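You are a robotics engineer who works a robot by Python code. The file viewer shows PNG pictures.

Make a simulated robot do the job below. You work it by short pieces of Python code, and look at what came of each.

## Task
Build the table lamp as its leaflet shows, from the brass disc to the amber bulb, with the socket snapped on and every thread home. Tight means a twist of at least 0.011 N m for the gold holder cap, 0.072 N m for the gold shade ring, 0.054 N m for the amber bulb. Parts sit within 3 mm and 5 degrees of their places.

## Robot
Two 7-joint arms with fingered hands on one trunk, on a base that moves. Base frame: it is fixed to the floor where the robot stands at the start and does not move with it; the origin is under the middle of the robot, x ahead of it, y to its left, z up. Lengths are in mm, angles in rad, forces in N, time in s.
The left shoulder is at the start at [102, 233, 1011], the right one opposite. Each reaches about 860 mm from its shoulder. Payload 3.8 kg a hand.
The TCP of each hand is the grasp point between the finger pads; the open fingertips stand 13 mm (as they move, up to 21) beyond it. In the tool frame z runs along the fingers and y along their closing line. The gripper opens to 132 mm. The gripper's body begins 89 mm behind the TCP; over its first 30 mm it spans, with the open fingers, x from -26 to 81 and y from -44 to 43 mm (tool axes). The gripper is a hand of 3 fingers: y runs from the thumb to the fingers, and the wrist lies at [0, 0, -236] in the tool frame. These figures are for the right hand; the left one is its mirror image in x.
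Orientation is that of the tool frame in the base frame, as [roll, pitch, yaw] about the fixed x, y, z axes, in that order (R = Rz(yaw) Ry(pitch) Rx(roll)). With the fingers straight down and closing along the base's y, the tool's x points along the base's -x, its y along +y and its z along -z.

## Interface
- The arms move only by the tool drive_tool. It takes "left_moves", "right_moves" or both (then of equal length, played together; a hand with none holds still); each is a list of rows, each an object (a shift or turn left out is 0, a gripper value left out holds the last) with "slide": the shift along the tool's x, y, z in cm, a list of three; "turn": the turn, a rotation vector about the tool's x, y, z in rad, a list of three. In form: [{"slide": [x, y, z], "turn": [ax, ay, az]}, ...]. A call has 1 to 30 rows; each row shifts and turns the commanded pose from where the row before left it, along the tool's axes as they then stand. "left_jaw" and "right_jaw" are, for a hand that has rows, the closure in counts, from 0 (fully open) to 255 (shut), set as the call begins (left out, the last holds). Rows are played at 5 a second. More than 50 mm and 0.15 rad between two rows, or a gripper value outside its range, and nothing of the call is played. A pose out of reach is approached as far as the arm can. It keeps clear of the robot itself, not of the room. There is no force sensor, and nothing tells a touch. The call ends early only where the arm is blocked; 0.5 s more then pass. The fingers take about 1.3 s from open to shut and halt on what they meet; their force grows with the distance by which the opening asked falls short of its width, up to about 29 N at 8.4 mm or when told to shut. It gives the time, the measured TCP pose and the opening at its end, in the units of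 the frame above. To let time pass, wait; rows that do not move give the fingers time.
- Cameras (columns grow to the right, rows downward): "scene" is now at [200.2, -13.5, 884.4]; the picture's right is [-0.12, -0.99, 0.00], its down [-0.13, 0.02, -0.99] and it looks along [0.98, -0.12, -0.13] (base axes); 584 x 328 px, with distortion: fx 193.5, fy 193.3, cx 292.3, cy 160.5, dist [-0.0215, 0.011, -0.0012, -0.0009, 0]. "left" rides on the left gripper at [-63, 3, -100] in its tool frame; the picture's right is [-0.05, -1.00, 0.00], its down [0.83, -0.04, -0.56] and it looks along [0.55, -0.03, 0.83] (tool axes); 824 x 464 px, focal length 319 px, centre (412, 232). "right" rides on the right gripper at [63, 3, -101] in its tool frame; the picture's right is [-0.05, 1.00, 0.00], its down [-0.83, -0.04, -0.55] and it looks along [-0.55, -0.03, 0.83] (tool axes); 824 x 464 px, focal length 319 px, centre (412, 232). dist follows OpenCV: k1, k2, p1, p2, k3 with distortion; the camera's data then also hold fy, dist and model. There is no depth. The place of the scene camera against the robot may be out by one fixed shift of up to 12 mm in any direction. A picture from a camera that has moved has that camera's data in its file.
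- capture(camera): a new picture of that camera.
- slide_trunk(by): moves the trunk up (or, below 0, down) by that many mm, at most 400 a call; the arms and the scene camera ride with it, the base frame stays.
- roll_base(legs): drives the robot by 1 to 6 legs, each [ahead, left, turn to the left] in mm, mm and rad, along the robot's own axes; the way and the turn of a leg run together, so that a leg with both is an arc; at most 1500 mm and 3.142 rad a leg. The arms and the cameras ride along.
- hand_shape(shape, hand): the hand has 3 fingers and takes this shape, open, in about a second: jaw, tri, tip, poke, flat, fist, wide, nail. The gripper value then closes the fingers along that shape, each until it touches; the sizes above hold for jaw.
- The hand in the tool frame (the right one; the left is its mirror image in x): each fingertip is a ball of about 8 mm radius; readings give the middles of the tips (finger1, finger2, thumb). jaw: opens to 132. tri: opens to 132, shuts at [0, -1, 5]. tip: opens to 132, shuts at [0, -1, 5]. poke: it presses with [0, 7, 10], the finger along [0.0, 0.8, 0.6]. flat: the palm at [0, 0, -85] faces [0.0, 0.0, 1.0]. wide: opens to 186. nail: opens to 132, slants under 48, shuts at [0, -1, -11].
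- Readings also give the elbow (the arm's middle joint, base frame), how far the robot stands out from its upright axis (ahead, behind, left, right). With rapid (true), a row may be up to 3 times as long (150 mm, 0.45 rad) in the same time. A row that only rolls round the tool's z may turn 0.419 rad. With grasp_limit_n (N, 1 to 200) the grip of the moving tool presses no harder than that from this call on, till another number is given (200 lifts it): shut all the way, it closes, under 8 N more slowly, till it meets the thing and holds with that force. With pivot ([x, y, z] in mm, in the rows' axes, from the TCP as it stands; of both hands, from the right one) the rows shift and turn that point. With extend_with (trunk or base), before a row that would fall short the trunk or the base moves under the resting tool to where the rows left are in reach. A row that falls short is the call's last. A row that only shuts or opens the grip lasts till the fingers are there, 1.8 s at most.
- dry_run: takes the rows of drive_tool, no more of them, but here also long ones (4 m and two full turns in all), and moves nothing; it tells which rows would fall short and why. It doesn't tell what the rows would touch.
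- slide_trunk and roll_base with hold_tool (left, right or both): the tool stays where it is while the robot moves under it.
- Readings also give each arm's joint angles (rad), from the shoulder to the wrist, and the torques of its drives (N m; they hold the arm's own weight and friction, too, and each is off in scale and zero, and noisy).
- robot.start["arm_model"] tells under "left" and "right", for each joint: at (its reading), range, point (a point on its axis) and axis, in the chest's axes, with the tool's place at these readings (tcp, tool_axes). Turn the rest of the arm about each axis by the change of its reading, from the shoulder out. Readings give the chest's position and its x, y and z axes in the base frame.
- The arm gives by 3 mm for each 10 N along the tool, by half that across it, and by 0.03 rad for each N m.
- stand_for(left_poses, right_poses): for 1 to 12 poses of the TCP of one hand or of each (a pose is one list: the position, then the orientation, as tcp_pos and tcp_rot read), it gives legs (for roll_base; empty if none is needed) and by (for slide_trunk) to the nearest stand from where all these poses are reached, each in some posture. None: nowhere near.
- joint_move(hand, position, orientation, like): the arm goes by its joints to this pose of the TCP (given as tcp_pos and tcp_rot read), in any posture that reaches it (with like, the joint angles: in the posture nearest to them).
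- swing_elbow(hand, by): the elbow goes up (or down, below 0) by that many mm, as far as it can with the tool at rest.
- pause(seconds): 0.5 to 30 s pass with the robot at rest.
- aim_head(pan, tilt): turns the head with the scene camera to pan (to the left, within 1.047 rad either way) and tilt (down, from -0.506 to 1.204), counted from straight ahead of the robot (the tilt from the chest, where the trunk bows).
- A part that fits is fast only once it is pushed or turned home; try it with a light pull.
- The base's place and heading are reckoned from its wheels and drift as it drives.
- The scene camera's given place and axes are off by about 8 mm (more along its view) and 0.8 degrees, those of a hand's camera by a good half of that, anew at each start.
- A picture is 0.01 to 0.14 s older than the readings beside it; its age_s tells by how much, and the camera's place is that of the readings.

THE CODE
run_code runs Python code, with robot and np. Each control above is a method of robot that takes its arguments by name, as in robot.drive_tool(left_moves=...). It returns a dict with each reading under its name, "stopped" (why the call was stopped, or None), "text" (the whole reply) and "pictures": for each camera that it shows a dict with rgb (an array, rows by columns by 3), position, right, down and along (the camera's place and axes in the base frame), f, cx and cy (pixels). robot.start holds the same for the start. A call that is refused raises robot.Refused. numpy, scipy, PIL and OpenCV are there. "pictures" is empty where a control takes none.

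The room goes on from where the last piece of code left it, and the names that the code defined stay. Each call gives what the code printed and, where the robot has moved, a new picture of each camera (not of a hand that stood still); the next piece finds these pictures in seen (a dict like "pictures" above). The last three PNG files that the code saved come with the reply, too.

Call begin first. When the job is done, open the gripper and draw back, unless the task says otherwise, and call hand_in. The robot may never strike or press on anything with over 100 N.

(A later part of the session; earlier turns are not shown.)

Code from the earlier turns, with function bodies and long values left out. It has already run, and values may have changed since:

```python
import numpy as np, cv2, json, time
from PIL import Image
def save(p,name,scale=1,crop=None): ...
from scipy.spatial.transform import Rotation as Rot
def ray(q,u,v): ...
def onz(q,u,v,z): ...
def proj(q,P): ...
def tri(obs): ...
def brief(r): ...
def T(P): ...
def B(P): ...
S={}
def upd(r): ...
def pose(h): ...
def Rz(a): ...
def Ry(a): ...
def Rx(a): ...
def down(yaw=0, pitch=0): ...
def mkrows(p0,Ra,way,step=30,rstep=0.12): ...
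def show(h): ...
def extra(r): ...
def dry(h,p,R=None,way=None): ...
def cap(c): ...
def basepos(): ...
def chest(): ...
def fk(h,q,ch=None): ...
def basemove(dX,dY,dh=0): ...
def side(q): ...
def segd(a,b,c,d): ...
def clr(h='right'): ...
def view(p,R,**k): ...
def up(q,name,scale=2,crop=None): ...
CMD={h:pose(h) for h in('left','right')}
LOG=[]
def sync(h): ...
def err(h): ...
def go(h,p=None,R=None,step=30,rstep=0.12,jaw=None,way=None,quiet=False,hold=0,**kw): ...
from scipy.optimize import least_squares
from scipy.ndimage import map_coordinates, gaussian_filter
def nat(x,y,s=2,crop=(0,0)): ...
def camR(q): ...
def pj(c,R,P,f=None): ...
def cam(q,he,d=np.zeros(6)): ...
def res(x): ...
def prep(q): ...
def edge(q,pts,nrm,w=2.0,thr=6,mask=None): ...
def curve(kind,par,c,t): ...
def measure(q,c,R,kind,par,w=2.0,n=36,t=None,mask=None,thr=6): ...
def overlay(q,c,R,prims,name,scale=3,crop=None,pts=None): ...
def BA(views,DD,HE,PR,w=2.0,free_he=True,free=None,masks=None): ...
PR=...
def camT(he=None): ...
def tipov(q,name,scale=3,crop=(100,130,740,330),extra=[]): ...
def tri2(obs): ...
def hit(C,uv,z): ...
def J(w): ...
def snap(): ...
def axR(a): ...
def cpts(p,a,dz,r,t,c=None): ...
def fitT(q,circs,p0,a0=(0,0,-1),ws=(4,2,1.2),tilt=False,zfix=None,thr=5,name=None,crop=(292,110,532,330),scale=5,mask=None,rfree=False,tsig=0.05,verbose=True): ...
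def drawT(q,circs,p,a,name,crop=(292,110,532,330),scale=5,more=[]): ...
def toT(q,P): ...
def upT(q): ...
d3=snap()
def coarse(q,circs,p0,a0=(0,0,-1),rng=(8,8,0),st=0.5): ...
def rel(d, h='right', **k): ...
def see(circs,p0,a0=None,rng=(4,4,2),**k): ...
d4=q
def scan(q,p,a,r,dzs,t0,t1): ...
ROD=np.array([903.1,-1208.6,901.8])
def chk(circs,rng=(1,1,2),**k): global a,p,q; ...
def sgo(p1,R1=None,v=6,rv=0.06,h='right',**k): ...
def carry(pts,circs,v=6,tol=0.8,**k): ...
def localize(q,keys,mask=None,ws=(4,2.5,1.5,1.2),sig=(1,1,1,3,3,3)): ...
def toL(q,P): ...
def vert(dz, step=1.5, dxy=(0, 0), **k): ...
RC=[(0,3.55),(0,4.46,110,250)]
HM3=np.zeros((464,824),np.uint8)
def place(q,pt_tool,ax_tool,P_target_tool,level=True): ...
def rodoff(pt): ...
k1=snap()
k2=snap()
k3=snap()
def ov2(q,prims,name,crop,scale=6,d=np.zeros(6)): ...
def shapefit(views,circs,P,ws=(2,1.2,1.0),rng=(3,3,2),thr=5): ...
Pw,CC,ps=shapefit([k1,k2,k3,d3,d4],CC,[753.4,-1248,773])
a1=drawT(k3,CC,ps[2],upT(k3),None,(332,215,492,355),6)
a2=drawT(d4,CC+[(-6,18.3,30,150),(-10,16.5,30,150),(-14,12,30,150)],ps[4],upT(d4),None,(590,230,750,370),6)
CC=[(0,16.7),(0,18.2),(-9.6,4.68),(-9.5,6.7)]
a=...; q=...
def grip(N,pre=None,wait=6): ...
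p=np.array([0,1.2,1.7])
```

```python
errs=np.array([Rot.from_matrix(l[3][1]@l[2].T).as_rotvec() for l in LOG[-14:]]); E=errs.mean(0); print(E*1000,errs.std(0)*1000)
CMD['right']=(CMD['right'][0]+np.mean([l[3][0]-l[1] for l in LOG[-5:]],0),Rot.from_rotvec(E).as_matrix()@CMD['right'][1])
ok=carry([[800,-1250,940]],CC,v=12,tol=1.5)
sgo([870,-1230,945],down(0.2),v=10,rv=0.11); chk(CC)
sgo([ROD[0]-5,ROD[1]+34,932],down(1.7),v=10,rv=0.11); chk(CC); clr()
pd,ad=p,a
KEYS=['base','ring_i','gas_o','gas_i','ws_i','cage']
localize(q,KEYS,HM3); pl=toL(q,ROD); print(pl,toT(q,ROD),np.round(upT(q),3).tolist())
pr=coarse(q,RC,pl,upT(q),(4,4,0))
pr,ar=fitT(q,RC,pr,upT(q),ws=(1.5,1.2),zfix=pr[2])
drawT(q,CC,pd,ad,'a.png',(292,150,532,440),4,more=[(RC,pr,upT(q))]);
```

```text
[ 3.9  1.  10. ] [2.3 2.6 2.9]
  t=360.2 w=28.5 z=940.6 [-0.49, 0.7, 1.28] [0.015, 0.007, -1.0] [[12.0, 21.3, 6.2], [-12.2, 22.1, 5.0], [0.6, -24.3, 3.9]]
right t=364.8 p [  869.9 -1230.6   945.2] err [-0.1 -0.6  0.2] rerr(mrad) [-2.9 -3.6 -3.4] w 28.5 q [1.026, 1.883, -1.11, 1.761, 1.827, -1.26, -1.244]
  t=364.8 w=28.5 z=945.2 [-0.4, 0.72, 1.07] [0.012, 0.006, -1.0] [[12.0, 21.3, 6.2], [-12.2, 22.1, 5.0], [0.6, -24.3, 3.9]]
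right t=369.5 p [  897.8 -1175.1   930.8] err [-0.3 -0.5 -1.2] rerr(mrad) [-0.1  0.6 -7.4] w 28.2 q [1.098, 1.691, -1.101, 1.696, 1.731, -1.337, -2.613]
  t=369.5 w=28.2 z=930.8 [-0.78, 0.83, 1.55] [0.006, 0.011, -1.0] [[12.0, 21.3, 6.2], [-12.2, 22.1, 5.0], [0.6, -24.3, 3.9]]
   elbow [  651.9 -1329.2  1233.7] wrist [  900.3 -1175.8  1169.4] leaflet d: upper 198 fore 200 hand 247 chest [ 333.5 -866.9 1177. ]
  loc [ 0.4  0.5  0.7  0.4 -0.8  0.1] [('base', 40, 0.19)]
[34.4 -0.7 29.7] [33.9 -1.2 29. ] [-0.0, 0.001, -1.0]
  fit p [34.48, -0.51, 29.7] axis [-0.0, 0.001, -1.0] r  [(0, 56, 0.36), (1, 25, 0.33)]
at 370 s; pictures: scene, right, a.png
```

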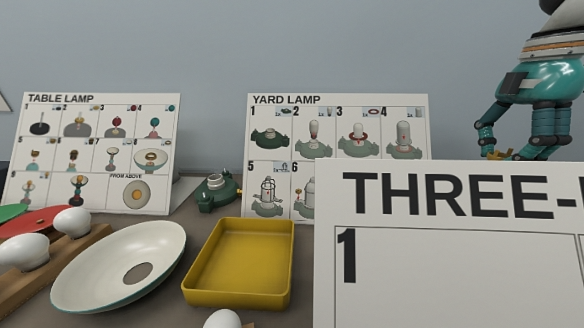

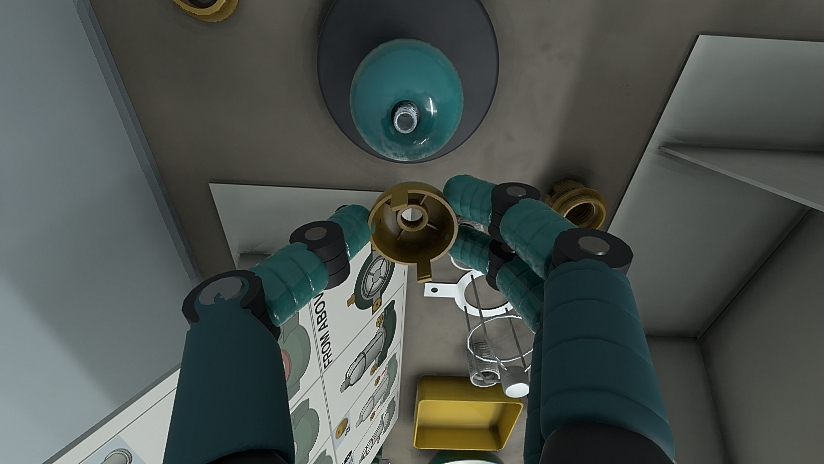

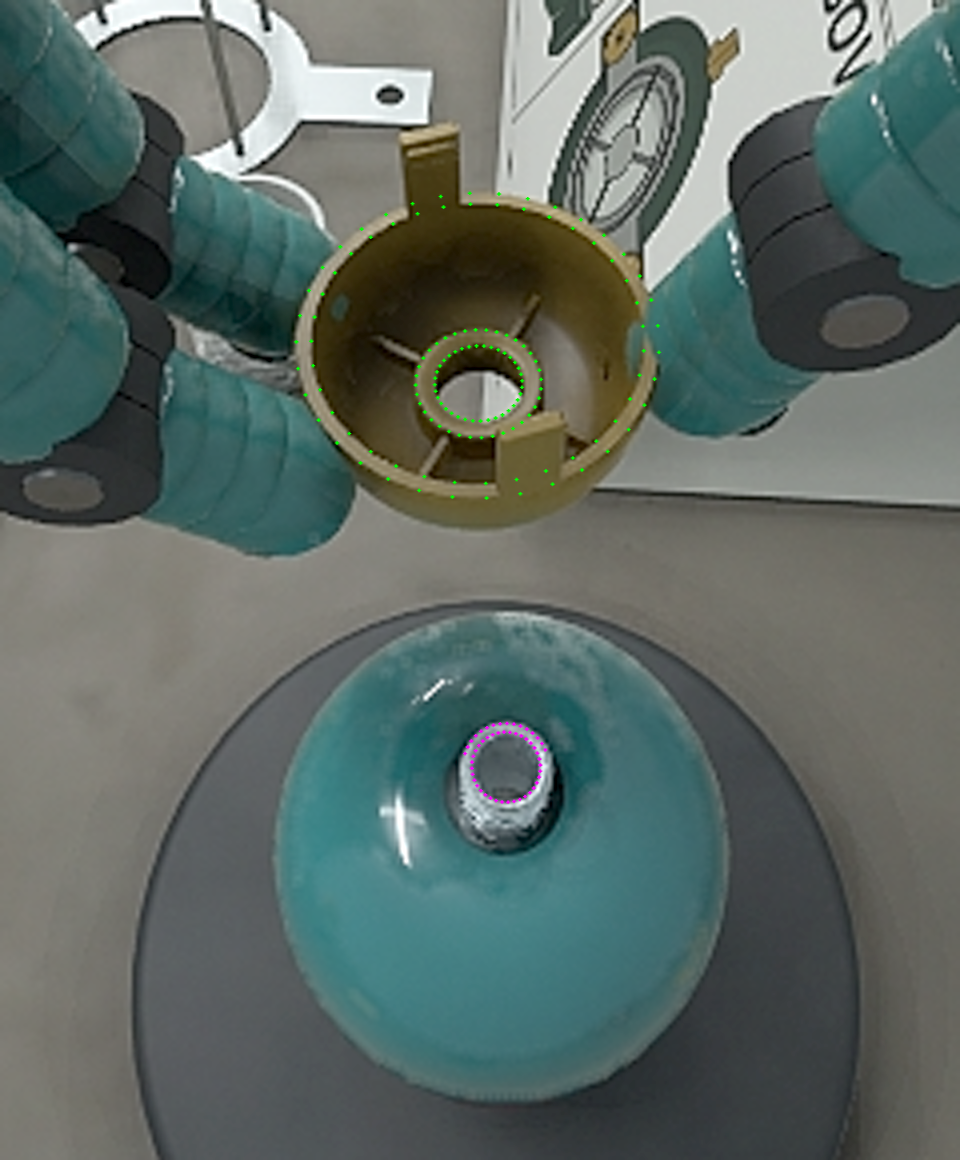

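```python
u=upT(q)
tb=coarse(q,[(0,-28)],pr-34*u,u,(2,2,0)); tb,_=fitT(q,[(0,-28)],tb,u,ws=(1.5,1.2))
tb2,_=fitT(q,[(0,-28,-100,100)],tb,u,ws=(1.5,1.2))
th,_=fitT(q,[(0,6.5,-120,120)],tb+25*u,u,ws=(1.5,1.2),zfix=tb[2]-25)
print('ball centre rel rod top',tb-pr)
PR['teal2']=['s',[*(q['lp']+q['lR']@(tb-(pr-pl))),28]]; print(PR['teal2'])
bias=np.zeros(3)
bot=pd-14.5*ad
P1,R1=place(q,bot,ad,pr+2.5*u,level=False)
sgo(P1,R1,v=6); chk(CC)
HM3=np.zeros((464,824),np.uint8); cv2.fillPoly(HM3,[np.array([[360,200],[385,175],[440,172],[540,178],[640,240],[680,464],[160,464],[175,290],[280,225],[330,200]])],1)
KEYS=['base','teal2','ring_i','gas_o','gas_i','ws_i','cage']
bot=p-14.5*a
o,g=rodoff(bot)
drawT(q,CC,p,a,'a.png',(322,170,502,380),6,more=[([(0,3.55),(0,4.46)],toL(q,ROD),upT(q)),([(0,-28)],toL(q,PR['teal2'][1][:3]),upT(q))]);
```

```text
fit p [34.74, -0.5, 63.07] axis [-0.0, 0.001, -1.0] r  [(0, 60, 0.23)]
  fit p [34.68, -0.47, 63.28] axis [-0.0, 0.001, -1.0] r  [(0, 35, 0.17)]
  fit p [34.97, -0.48, 38.07] axis [-0.0, 0.001, -1.0] r  [(0, 31, 0.43)]
ball centre rel rod top [ 0.3  0.  33.4]
['s', [np.float64(903.125828639082), np.float64(-1208.8528203546944), np.float64(868.431161674068), 28]]
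right t=371.8 p [  905.3 -1208.9   920.5] err [ 1.5  0.6 -0.3] rerr(mrad) [-0.1  0.6 -7.4] w 28.2 q [1.047, 1.716, -1.11, 1.627, 1.758, -1.297, -2.719]
  t=371.8 w=28.2 z=920.5 [-0.77, 0.84, 1.52] [0.005, 0.012, -1.0] [[12.0, 21.3, 6.2], [-12.2, 22.1, 5.0], [0.6, -24.3, 3.9]]
  loc [-1.4  1.8  0.2 -0.2  1.7  1.1] [('base', 52, 0.34), ('teal2', 19, 0.25), ('ring_i', 28, 0.2)]
   off [2.17, 0.24, 0.0] gap 2.9
at 372 s; pictures: scene, right, a.png
```

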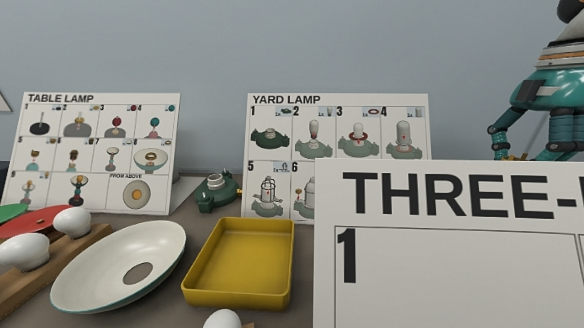

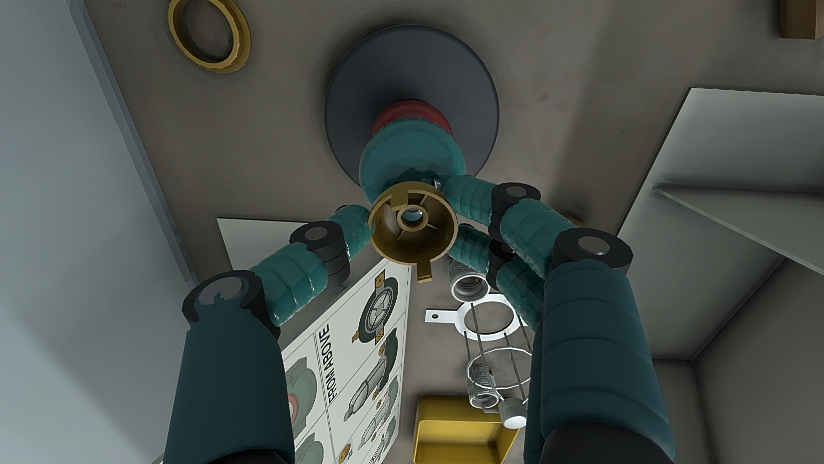

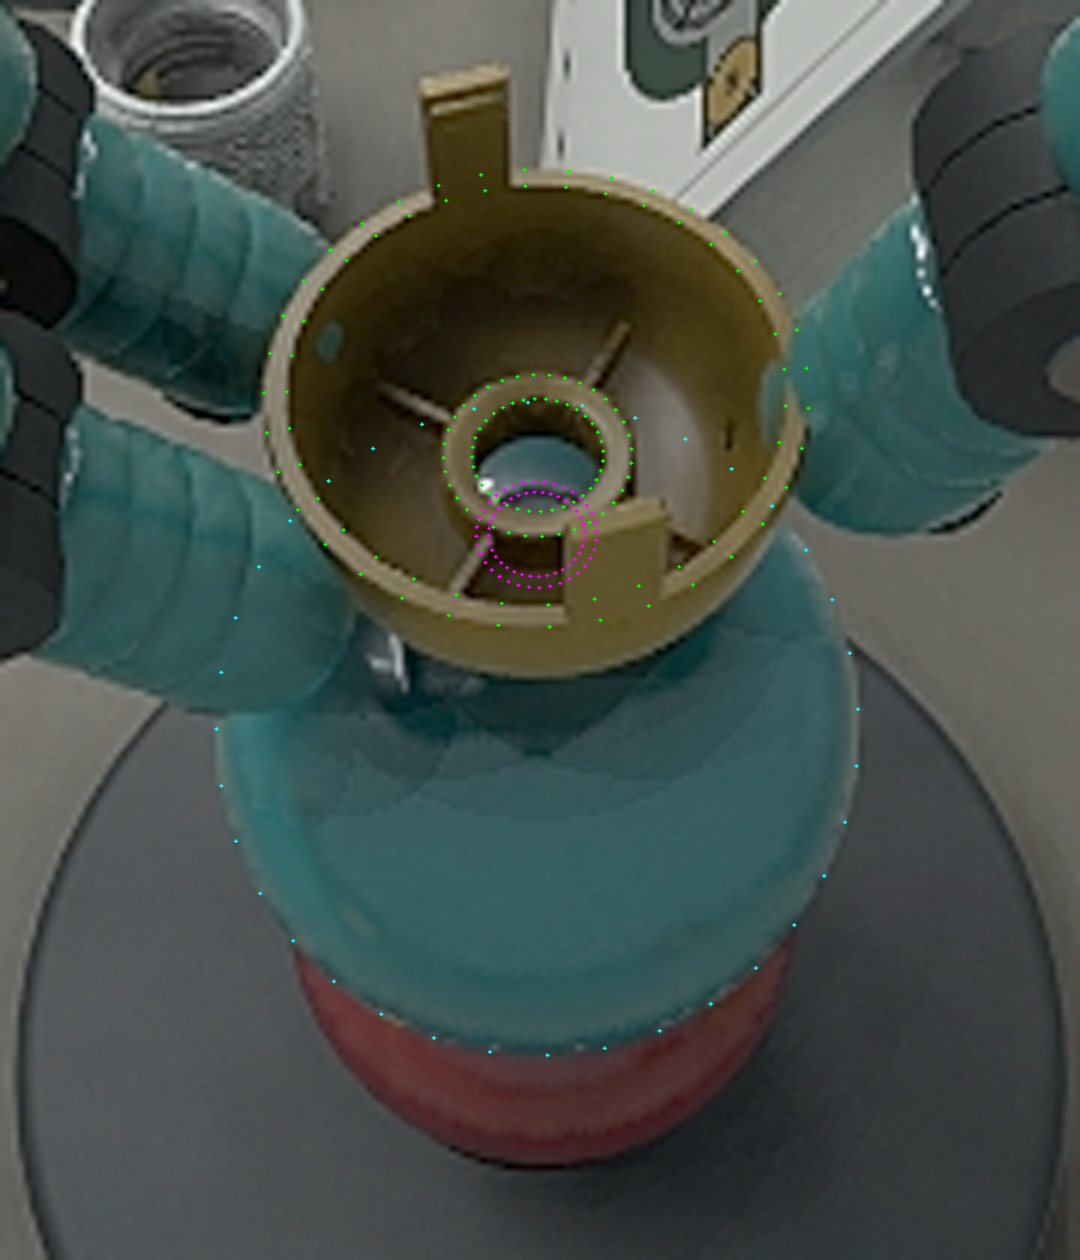

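```python
for i in range(5):
    vert(-(g-1.2),1,o[:2]*0.9,quiet=True); chk(CC); bot=p-14.5*a; o,g=rodoff(bot)
    if np.linalg.norm(o)<0.35: break
drawT(q,CC,p,a,'a.png',(322,170,502,380),6,more=[([(0,3.55),(0,4.46)],toL(q,ROD),upT(q))]);
```

```text
t=372.7 w=28.2 z=919.6 [-0.74, 0.85, 1.47] [0.004, 0.013, -1.0] [[12.0, 21.3, 6.2], [-12.2, 22.1, 5.0], [0.6, -24.3, 3.9]]
  loc [-0.6  1.  -0.9  0.9 -0.  -0.1] [('base', 51, 0.36), ('teal2', 18, 0.2), ('ring_i', 33, 0.2)]
   off [-1.26, -0.02, 0.0] gap 0.9
  t=373.3 w=28.2 z=919.0 [-0.77, 0.85, 1.54] [0.006, 0.012, -1.0] [[12.0, 21.3, 6.2], [-12.2, 22.1, 5.0], [0.6, -24.3, 3.9]]
  loc [-0.4 -0.4 -0.3  0.1  0.5  0.6] [('base', 51, 0.33), ('teal2', 20, 0.3), ('ring_i', 30, 0.18)]
   off [0.45, -0.0, -0.0] gap 0.8
  t=373.6 w=28.2 z=919.1 [-0.75, 0.86, 1.48] [0.004, 0.013, -1.0] [[12.0, 21.3, 6.2], [-12.2, 22.1, 5.0], [0.6, -24.3, 3.9]]
  loc [-0.5  0.  -0.3  0.3  0.3  0.4] [('base', 52, 0.33), ('teal2', 20, 0.33), ('ring_i', 30, 0.21)]
   off [0.85, 0.07, -0.0] gap 1.0
  t=374.1 w=28.2 z=919.3 [-0.78, 0.85, 1.54] [0.006, 0.012, -1.0] [[12.0, 21.3, 6.2], [-12.2, 22.1, 5.0], [0.6, -24.3, 3.9]]
  loc [-0.7 -0.6 -0.4  1.1 -0.1  0.2] [('base', 50, 0.35), ('teal2', 19, 0.32), ('ring_i', 32, 0.16)]
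   off [-0.83, -0.0, 0.0] gap 1.0
  t=374.4 w=28.2 z=919.3 [-0.73, 0.85, 1.46] [0.004, 0.013, -1.0] [[12.0, 21.3, 6.2], [-12.2, 22.1, 5.0], [0.6, -24.3, 3.9]]
  loc [-0.6 -0.8 -0.5  0.1  0.4 -0.1] [('base', 51, 0.38), ('teal2', 18, 0.3), ('ring_i', 32, 0.19)]
   off [-1.13, 0.01, 0.0] gap 1.1
at 374 s; pictures: scene, a.png
```

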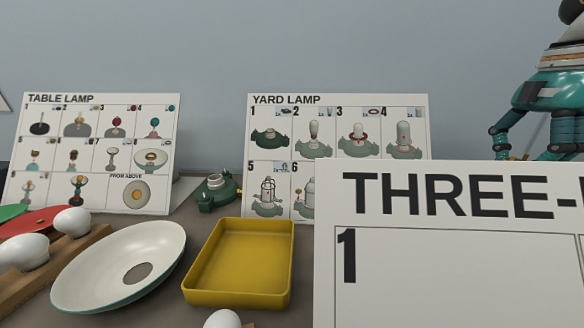

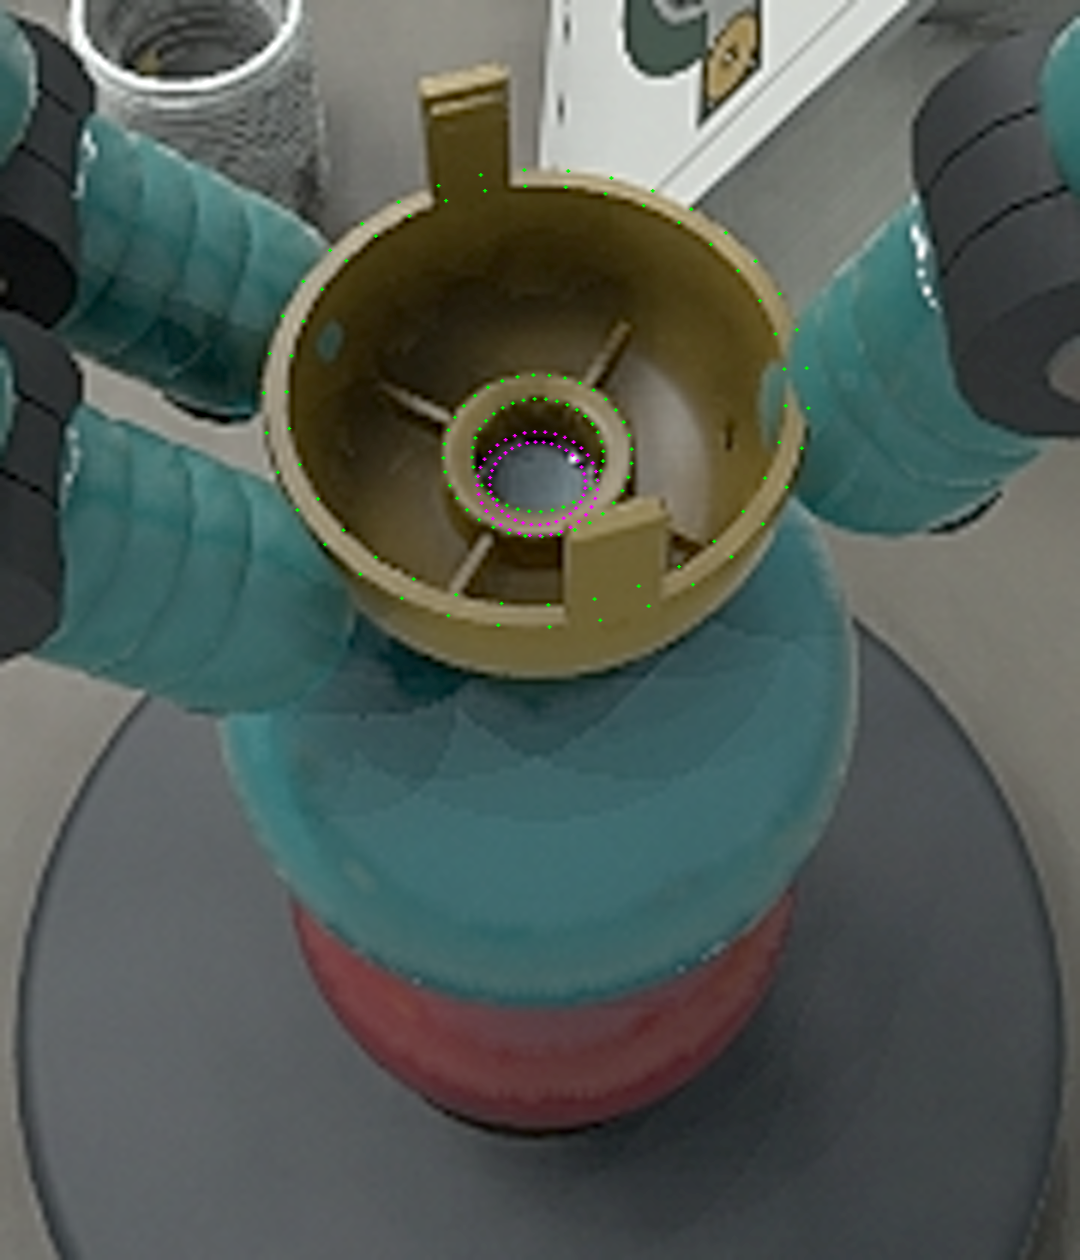

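```python
import io,contextlib
def quiet(f,*a,**k):
    with contextlib.redirect_stdout(io.StringIO()): return f(*a,**k)
def meas(circs=None,L=14.5):
    global bot,o,g
    quiet(chk,circs or CC,rng=(0.5,0.5,0.5)); bot=p-L*a; o,g=quiet(rodoff,bot)
    print('  t=%.1f off'%S['time_s'],np.round(o[:2],2).tolist(),'gap %.2f'%g,'in hand',np.round(p,2).tolist(),np.round(a[:2],3).tolist(),'w',S['right_grip_width'],'tq',S['right_joint torques'])
for i in range(4):
    upd(robot.pause(seconds=0.7)); meas()
```

```text
t=375.1 off [-1.19, 0.01] gap 1.14 in hand [-0.74, 0.85, 1.45] [0.003, 0.013] w 28.2 tq [8.03, 11.1, 4.82, -0.86, -0.08, 0.13, 0.05]
  t=375.8 off [-1.01, 0.06] gap 0.99 in hand [-0.79, 0.86, 1.54] [0.006, 0.012] w 28.2 tq [7.89, 11.28, 4.85, -0.88, -0.09, 0.13, 0.06]
  t=376.5 off [-0.99, 0.06] gap 0.97 in hand [-0.79, 0.85, 1.56] [0.007, 0.011] w 28.2 tq [7.99, 11.38, 4.9, -0.91, -0.06, 0.13, 0.06]
  t=377.2 off [-1.03, 0.01] gap 1.00 in hand [-0.79, 0.85, 1.54] [0.006, 0.012] w 28.2 tq [7.94, 11.41, 4.87, -0.88, -0.08, 0.15, 0.07]
at 377 s; pictures: scene
```

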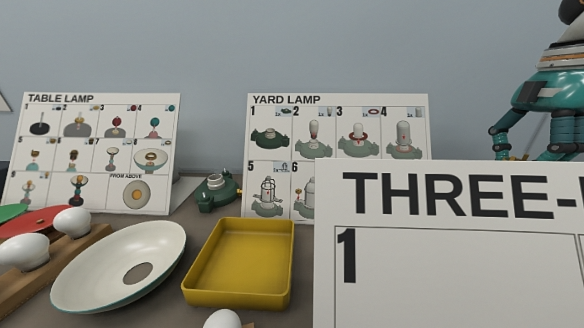

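```python
for i in range(3):
    vert(0,1,o[:2]*0.4,quiet=True,hold=1); meas()
    if np.linalg.norm(o)<0.45: break
for i in range(6):
    vert(-0.6,1,o[:2]*0.3,quiet=True,hold=1); meas()
drawT(q,CC,p,a,'a.png',(322,170,502,380),6,more=[([(0,3.55),(0,4.46)],toL(q,ROD),upT(q))]);
```

```text
t=377.7 off [-0.98, -0.03] gap 1.91 in hand [-0.79, 0.85, 1.56] [0.007, 0.012] w 28.2 tq [8.16, 11.62, 4.89, -0.82, -0.06, 0.12, 0.06]
  t=378.2 off [-0.16, 0.05] gap 2.07 in hand [-0.76, 0.85, 1.52] [0.006, 0.012] w 28.2 tq [8.26, 10.78, 4.88, -0.8, -0.1, 0.12, 0.08]
  t=378.7 off [0.01, 0.05] gap 2.16 in hand [-0.76, 0.85, 1.51] [0.005, 0.012] w 28.2 tq [7.93, 11.07, 4.88, -0.93, -0.07, 0.13, 0.06]
  t=379.2 off [0.14, -0.79] gap 2.08 in hand [-0.74, 0.85, 1.48] [0.005, 0.012] w 28.2 tq [7.47, 11.79, 4.83, -0.7, -0.04, 0.21, 0.08]
  t=379.7 off [-0.11, -0.93] gap 1.16 in hand [-0.74, 0.85, 1.49] [0.005, 0.012] w 28.2 tq [7.77, 10.92, 4.85, -0.9, -0.08, 0.14, 0.05]
  t=380.2 off [0.18, -0.12] gap 0.14 in hand [-0.76, 0.85, 1.51] [0.006, 0.012] w 28.2 tq [7.61, 11.17, 4.82, -1.01, -0.13, 0.13, 0.04]
  t=380.7 off [-0.15, 0.09] gap -0.02 in hand [-0.74, 0.86, 1.47] [0.004, 0.012] w 28.2 tq [7.89, 10.82, 4.83, -0.83, -0.08, 0.13, 0.07]
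  t=381.2 off [0.12, 0.16] gap -0.08 in hand [-0.76, 0.86, 1.5] [0.005, 0.012] w 28.2 tq [8.06, 11.1, 4.86, -0.84, -0.07, 0.13, 0.05]
at 381 s; pictures: scene, a.png
```

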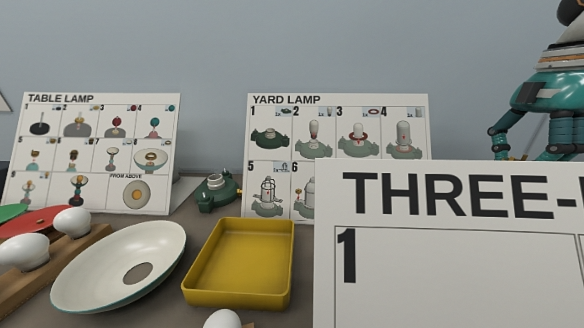

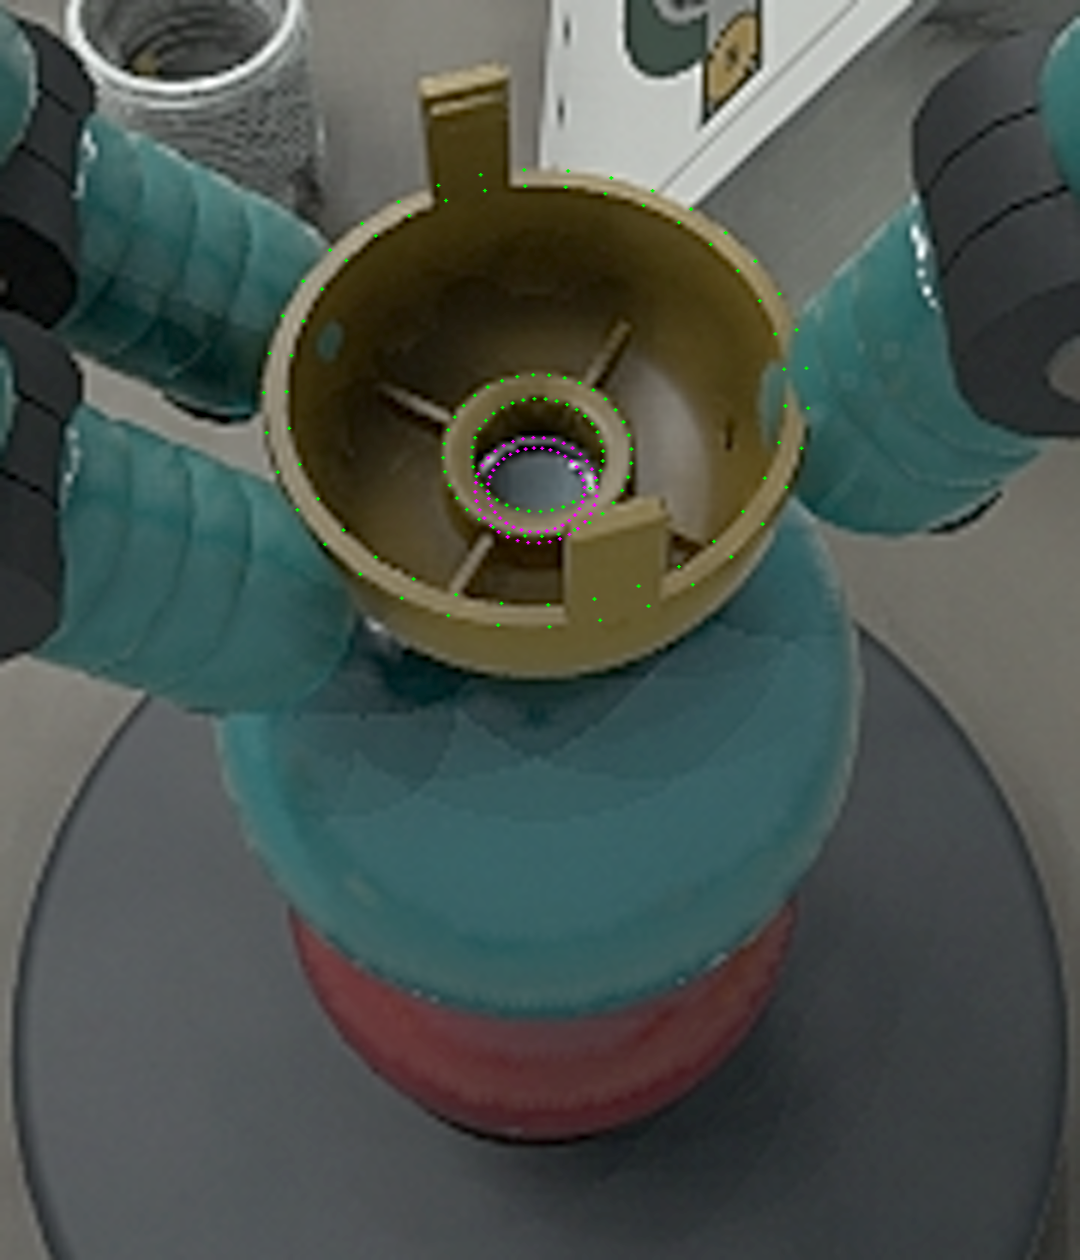

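```python
for i in range(5):
    vert(-0.6,1,o[:2]*0.3,quiet=True,hold=1); meas()
    if p[2]<1.1: break
drawT(q,CC,p,a,'a.png',(322,170,502,380),6,more=[([(0,3.55),(0,4.46)],toL(q,ROD),upT(q))]);
print(CMD['right'][0],pose('right')[0])
```

```text
t=381.8 off [0.28, 0.16] gap -1.37 in hand [-0.82, 0.85, 1.52] [0.001, 0.012] w 28.2 tq [7.56, 10.93, 4.76, -0.98, -0.14, 0.2, 0.09]
  t=382.2 off [0.39, 0.05] gap -2.32 in hand [-0.82, 0.76, 1.56] [-0.005, 0.002] w 28.1 tq [7.67, 11.25, 4.93, -0.86, -0.31, 0.23, 0.09]
  t=382.8 off [0.69, 0.16] gap -2.58 in hand [-0.92, 0.81, 1.57] [0.0, 0.002] w 28.2 tq [7.19, 10.44, 4.53, -0.98, -0.16, 0.23, 0.08]
  t=383.2 off [0.68, 0.08] gap -2.56 in hand [-0.9, 0.75, 1.41] [0.002, 0.001] w 28.2 tq [6.61, 10.84, 4.27, -0.3, 0.12, -0.04, 0.1]
  t=383.8 off [0.44, 0.22] gap -2.16 in hand [-0.83, 0.65, 0.68] [-0.007, -0.001] w 28.2 tq [5.56, 10.97, 3.6, -0.58, -0.09, -0.21, 0.1]
[  904.  -1210.5   913.5] [  903.8 -1209.    915.3]
at 384 s; pictures: scene, right, a.png
```

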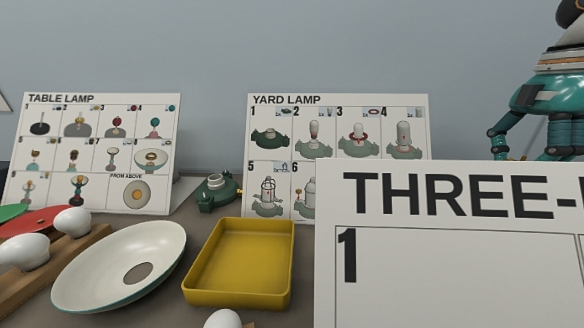

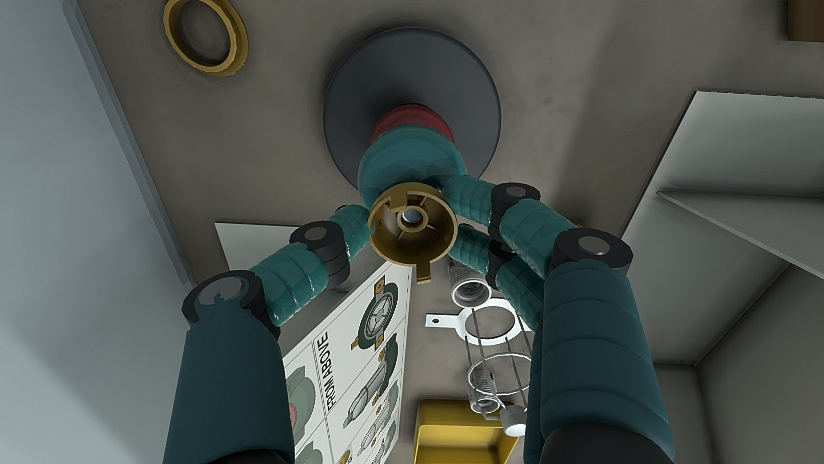

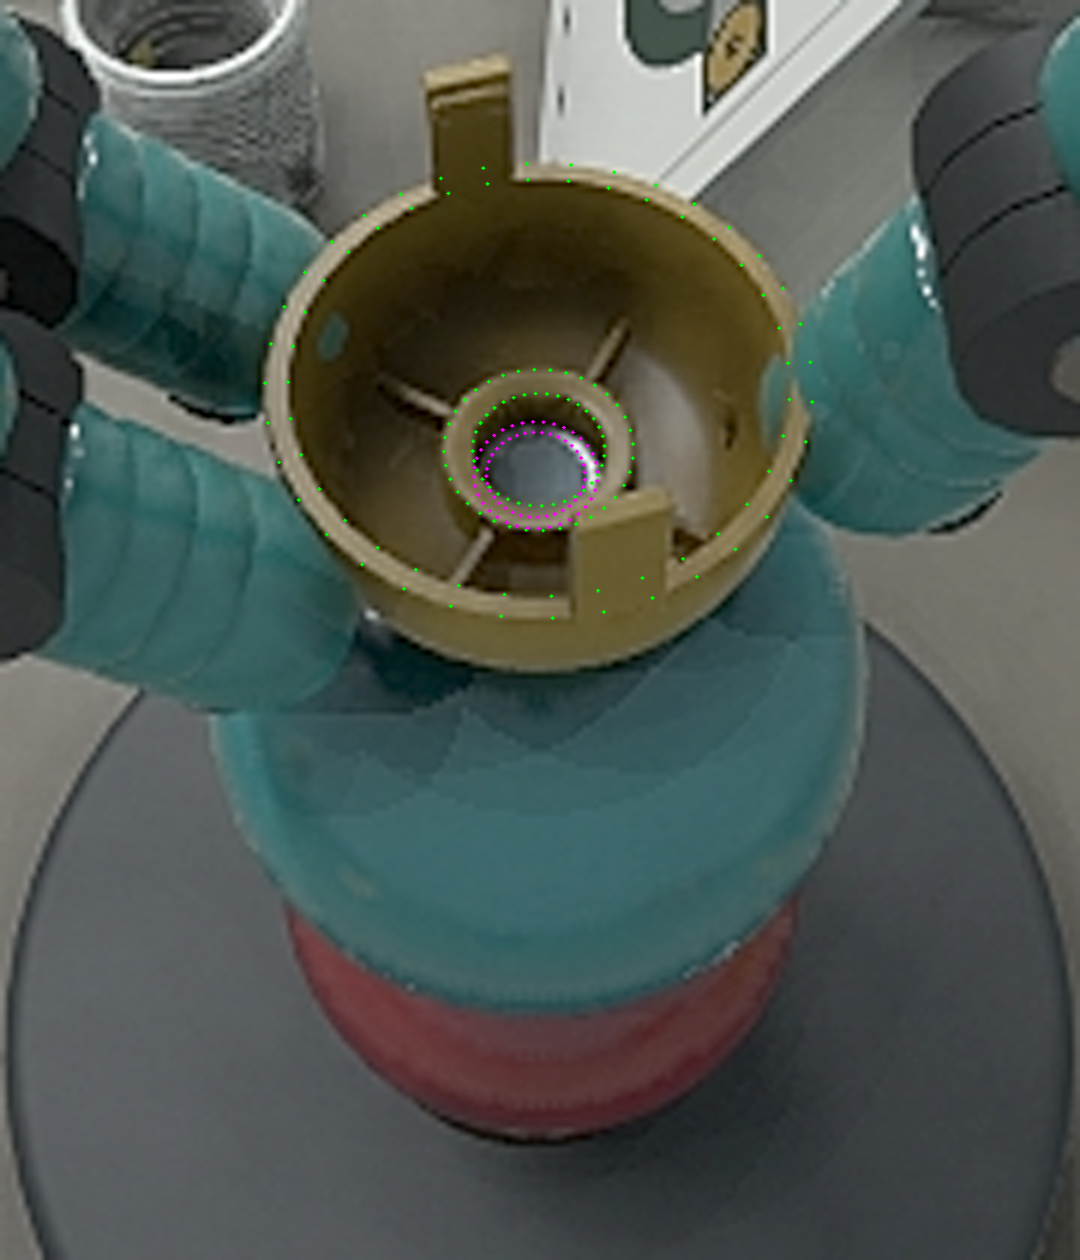

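```python
def prof(q,p,a,rings):
    c,R=camT(); g=prep(q); t=np.radians(np.arange(0,360,1.)); out=[]
    for dz,r in rings:
        u=pj(c,R,cpts(p,a,dz,r,t,c)); out.append(np.stack([map_coordinates(k,[u[:,1],u[:,0]],order=1) for k in g],1))
    return np.array(out)
def prong(q,p,a):
    # angle (tool frame, deg from +x) of the far prong: a dark gap in the bright rim
    v=prof(q,p,a,[(0,17.2),(0,17.6)]).mean((0,2)); from scipy.ndimage import uniform_filter1d as uf
    s=uf(v,17,mode='wrap')-uf(v,41,mode='wrap'); s2=s+0.5*np.roll(s,180); k=90+np.argmin(s2[90:270]); return k
def twist(ang,piv,dz=0,rstep=0.1,dxy=(0,0),**k):
    p0,Ra=CMD['right']; c=p0+Ra@np.array(piv); n=int(np.ceil(abs(ang)/rstep)); way=[]; sh=Ra@np.array([dxy[0],dxy[1],0])+[0,0,dz]
    for i in range(1,n+1):
        Rr=Rz(ang*i/n)@Ra; way.append((c-Rr@np.array(piv)+sh*i/n,Rr))
    return go('right',way=way,step=49,rstep=0.149,**k)
def yaw(): return float(np.arctan2(-CMD['right'][1][1,0],-CMD['right'][1][0,0]))
print('prong',prong(q,p,a))
ims=[]
for i in range(3):
    twist(-0.9,[-0.7,0.7,0],dz=0.0,quiet=True); meas(); print('    yaw %.2f prong'%yaw(),prong(q,p,a),S['right_joint angles'][6],np.round(q['d'][:3],1))
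    ims.append(drawT(q,CC,p,a,None,(342,170,482,340),4))
Image.fromarray(np.hstack(ims)).save('a.png')
```

```text
prong 193
  t=386.0 off [0.61, -0.15] gap -2.58 in hand [-0.81, 0.94, 0.65] [0.001, 0.001] w 28.7 tq [6.29, 11.75, 4.06, -1.09, -0.17, -0.03, 0.08]
    yaw 0.80 prong 193 -1.831 [ 0.4 -0.1  0.5]
  t=388.2 off [-0.44, -0.3] gap -1.87 in hand [-0.63, 0.88, 0.02] [-0.011, -0.004] w 28.3 tq [6.04, 10.65, 4.06, -0.51, -0.08, -0.01, 0.08]
    yaw -0.10 prong 193 -0.918 [-0.5  0.5 -0.2]
  t=390.4 off [-1.04, -0.61] gap -2.67 in hand [-0.78, 1.08, 0.46] [-0.009, -0.002] w 26.9 tq [5.85, 10.89, 3.84, -0.17, 0.24, -0.24, 0.09]
    yaw -1.00 prong 192 -0.01 [-0.6  1.4  0.8]
at 390 s; pictures: scene, right, a.png
```

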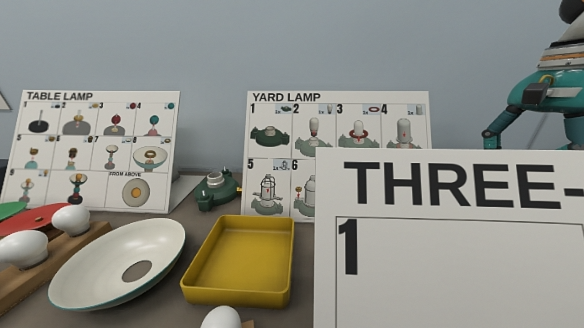

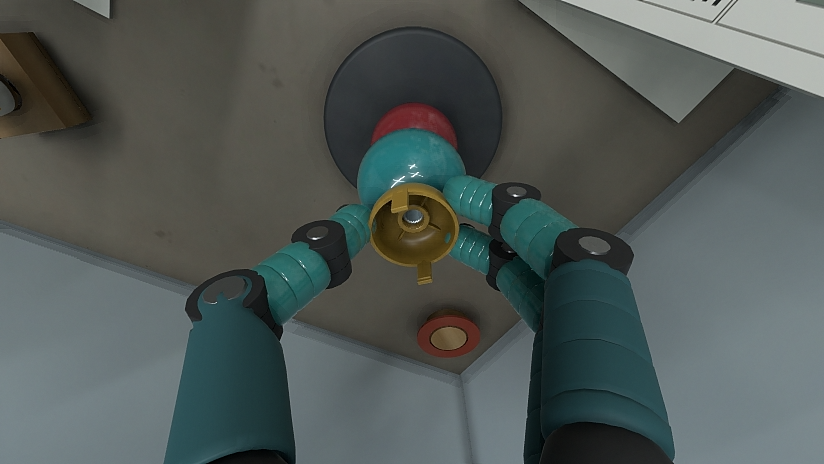

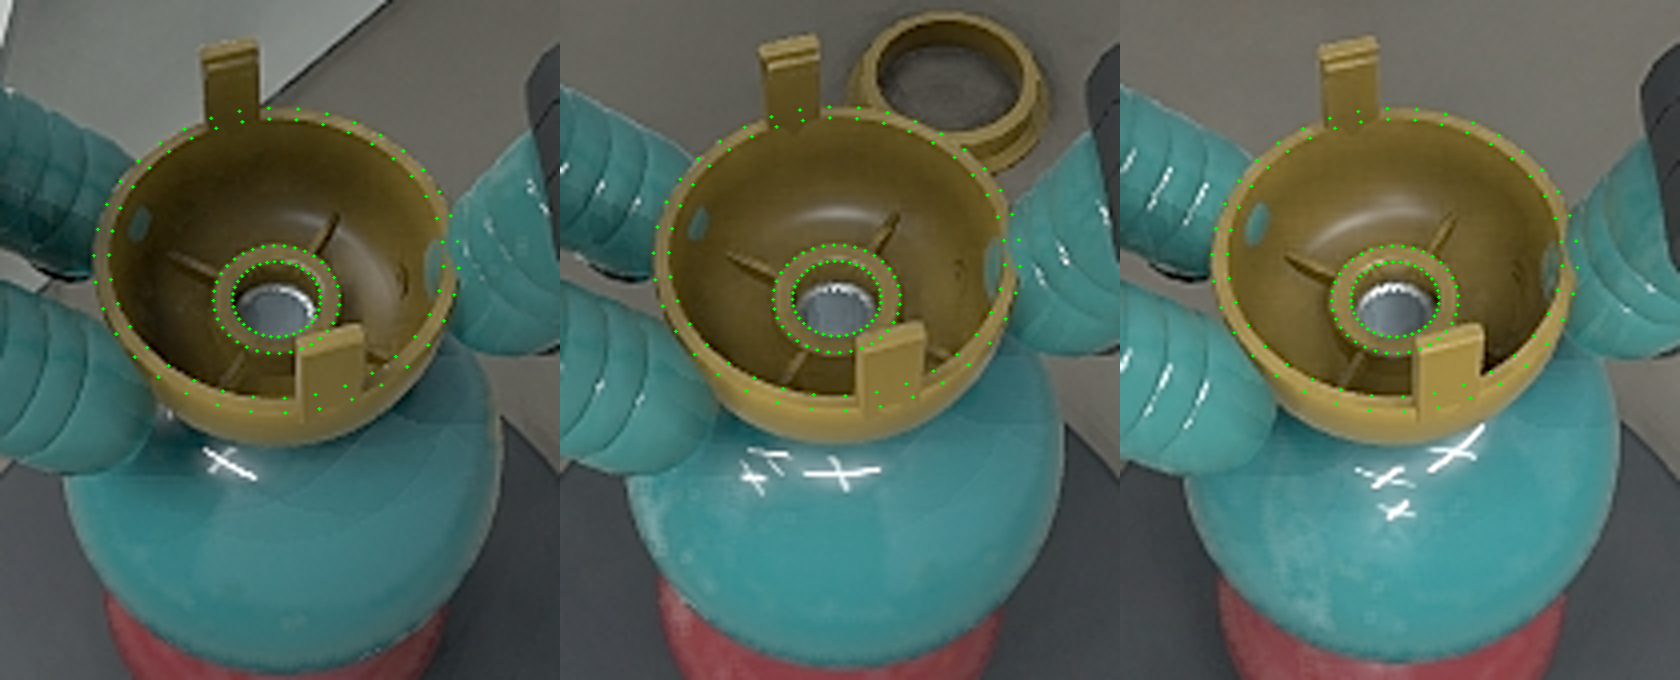

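```python
def rodin(q,p,a):
    # height of the rod top in the cap, from the far inner edge of the rod's bore (rod assumed coaxial)
    c,R=camT(); t=np.radians(np.linspace(125,235,23)); dzs=np.arange(-15,-4,0.1); g=prep(q); sc=[]
    for dz in dzs:
        f=lambda r:np.mean([map_coordinates(k,pj(c,R,cpts(p,a,dz,r,t,c)).T[::-1],order=1) for k in g[2:]])
        sc.append(f(3.95)-f(4.9))
    return round(float(dzs[np.argmax(sc)]),1)
ims=[]
for i in range(3):
    twist(-0.93,[-0.7,0.7,0],dz=-0.1,quiet=True); meas(); print('    yaw %.2f prong'%yaw(),prong(q,p,a),S['right_joint angles'][6],np.round(q['d'][:3],1),'rod',rodin(q,p,a))
    ims.append(drawT(q,CC,p,a,None,(362,190,462,300),5.5))
Image.fromarray(np.hstack(ims)).save('a.png')
```

```text
t=392.7 off [-0.7, -0.13] gap -3.07 in hand [-0.61, 0.76, 0.03] [-0.007, 0.004] w 26.6 tq [6.37, 8.89, 3.95, -0.74, 0.0, 0.0, 0.09]
    yaw -1.93 prong 192 0.906 [ 0.9  0.5 -2.1] rod -13.3
  t=395.2 off [-0.56, 0.19] gap -3.12 in hand [-0.79, 0.45, 0.28] [0.004, 0.009] w 29.2 tq [6.89, 12.51, 4.4, -1.53, -0.54, -0.12, 0.04]
    yaw -2.86 prong 193 1.841 [0.7 1.3 0.1] rod -5.7
  t=397.5 off [0.26, 0.67] gap -3.48 in hand [-1.29, 0.99, -0.72] [0.004, -0.006] w 29.2 tq [7.71, 10.07, 5.15, -1.03, -0.01, 0.31, 0.09]
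    yaw 2.49 prong 193 2.765 [-0.1 -0.9  0.1] rod -13.1
at 397 s; pictures: scene, right, a.png
```

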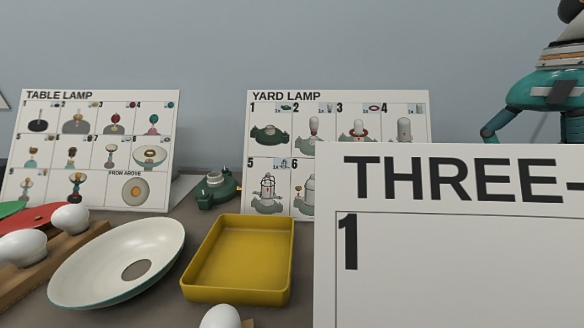

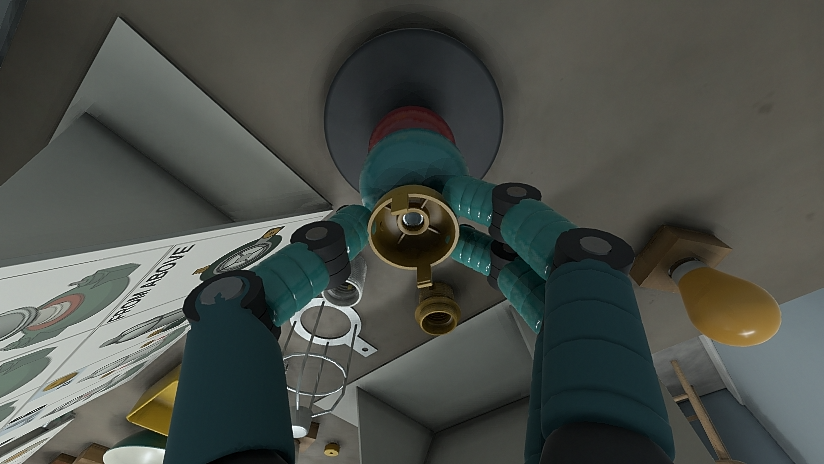

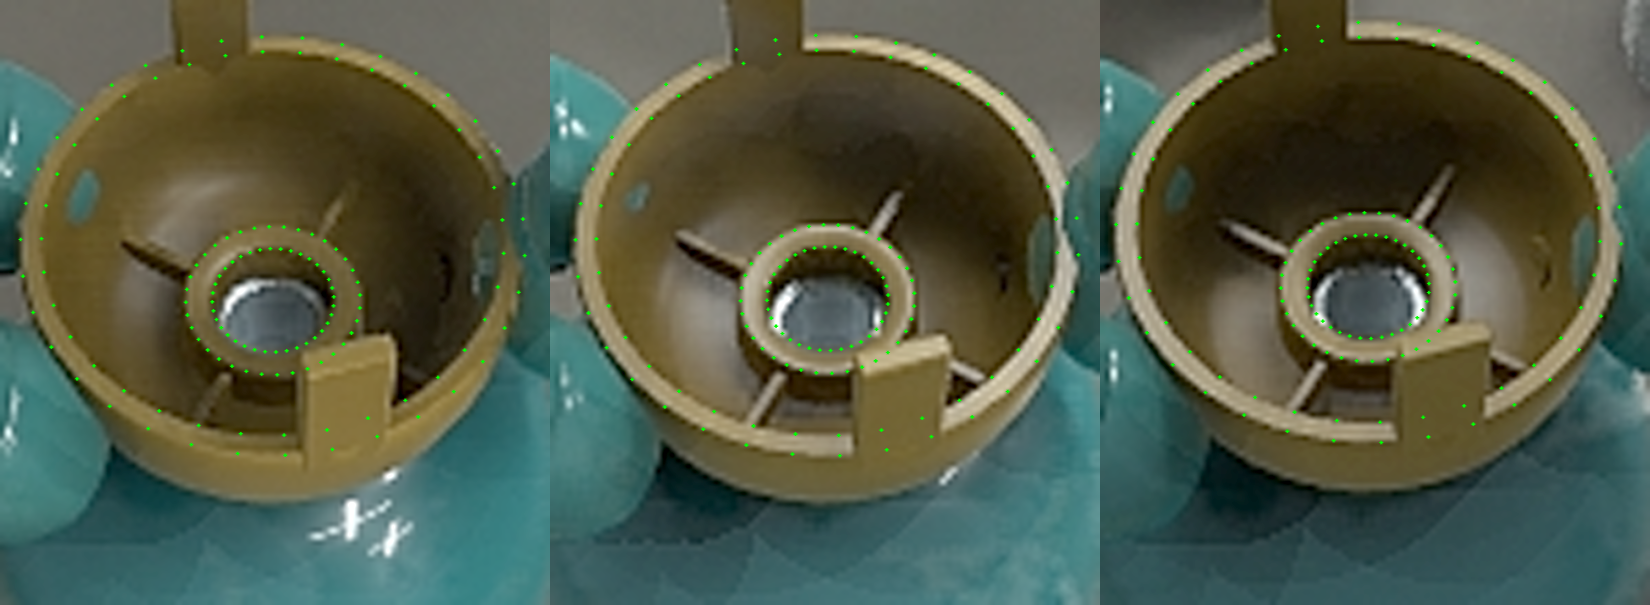

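```python
vert(2.0,1,quiet=True); meas()
vert(1.5,1,quiet=True); meas()
go('right',jaw=J(50),grasp_limit_n=200,quiet=True); quiet(chk,CC,rng=(2,2,2)); meas()
drawT(q,CC,p,a,'a.png',(322,170,502,380),5);
print(CMD['right'][0],pose('right')[0])
```

```text
t=398.0 off [0.29, 0.77] gap -3.41 in hand [-1.3, 0.94, -0.37] [0.006, -0.003] w 29.3 tq [9.23, 11.9, 5.78, -1.01, -0.08, 0.12, 0.03]
  t=398.6 off [0.23, 0.67] gap -3.33 in hand [-1.33, 0.9, 0.16] [0.001, -0.006] w 29.2 tq [10.28, 13.46, 6.59, -1.41, -0.26, 0.12, 0.03]
  t=399.9 off [0.32, 0.68] gap -3.40 in hand [-1.49, 0.87, 3.29] [0.006, -0.005] w 49.8 tq [7.49, 9.58, 4.7, -0.91, -0.08, 0.16, 0.06]
[  904.2 -1209.8   916.7] [  904.3 -1207.9   917.8]
at 400 s; pictures: scene, right, a.png
```

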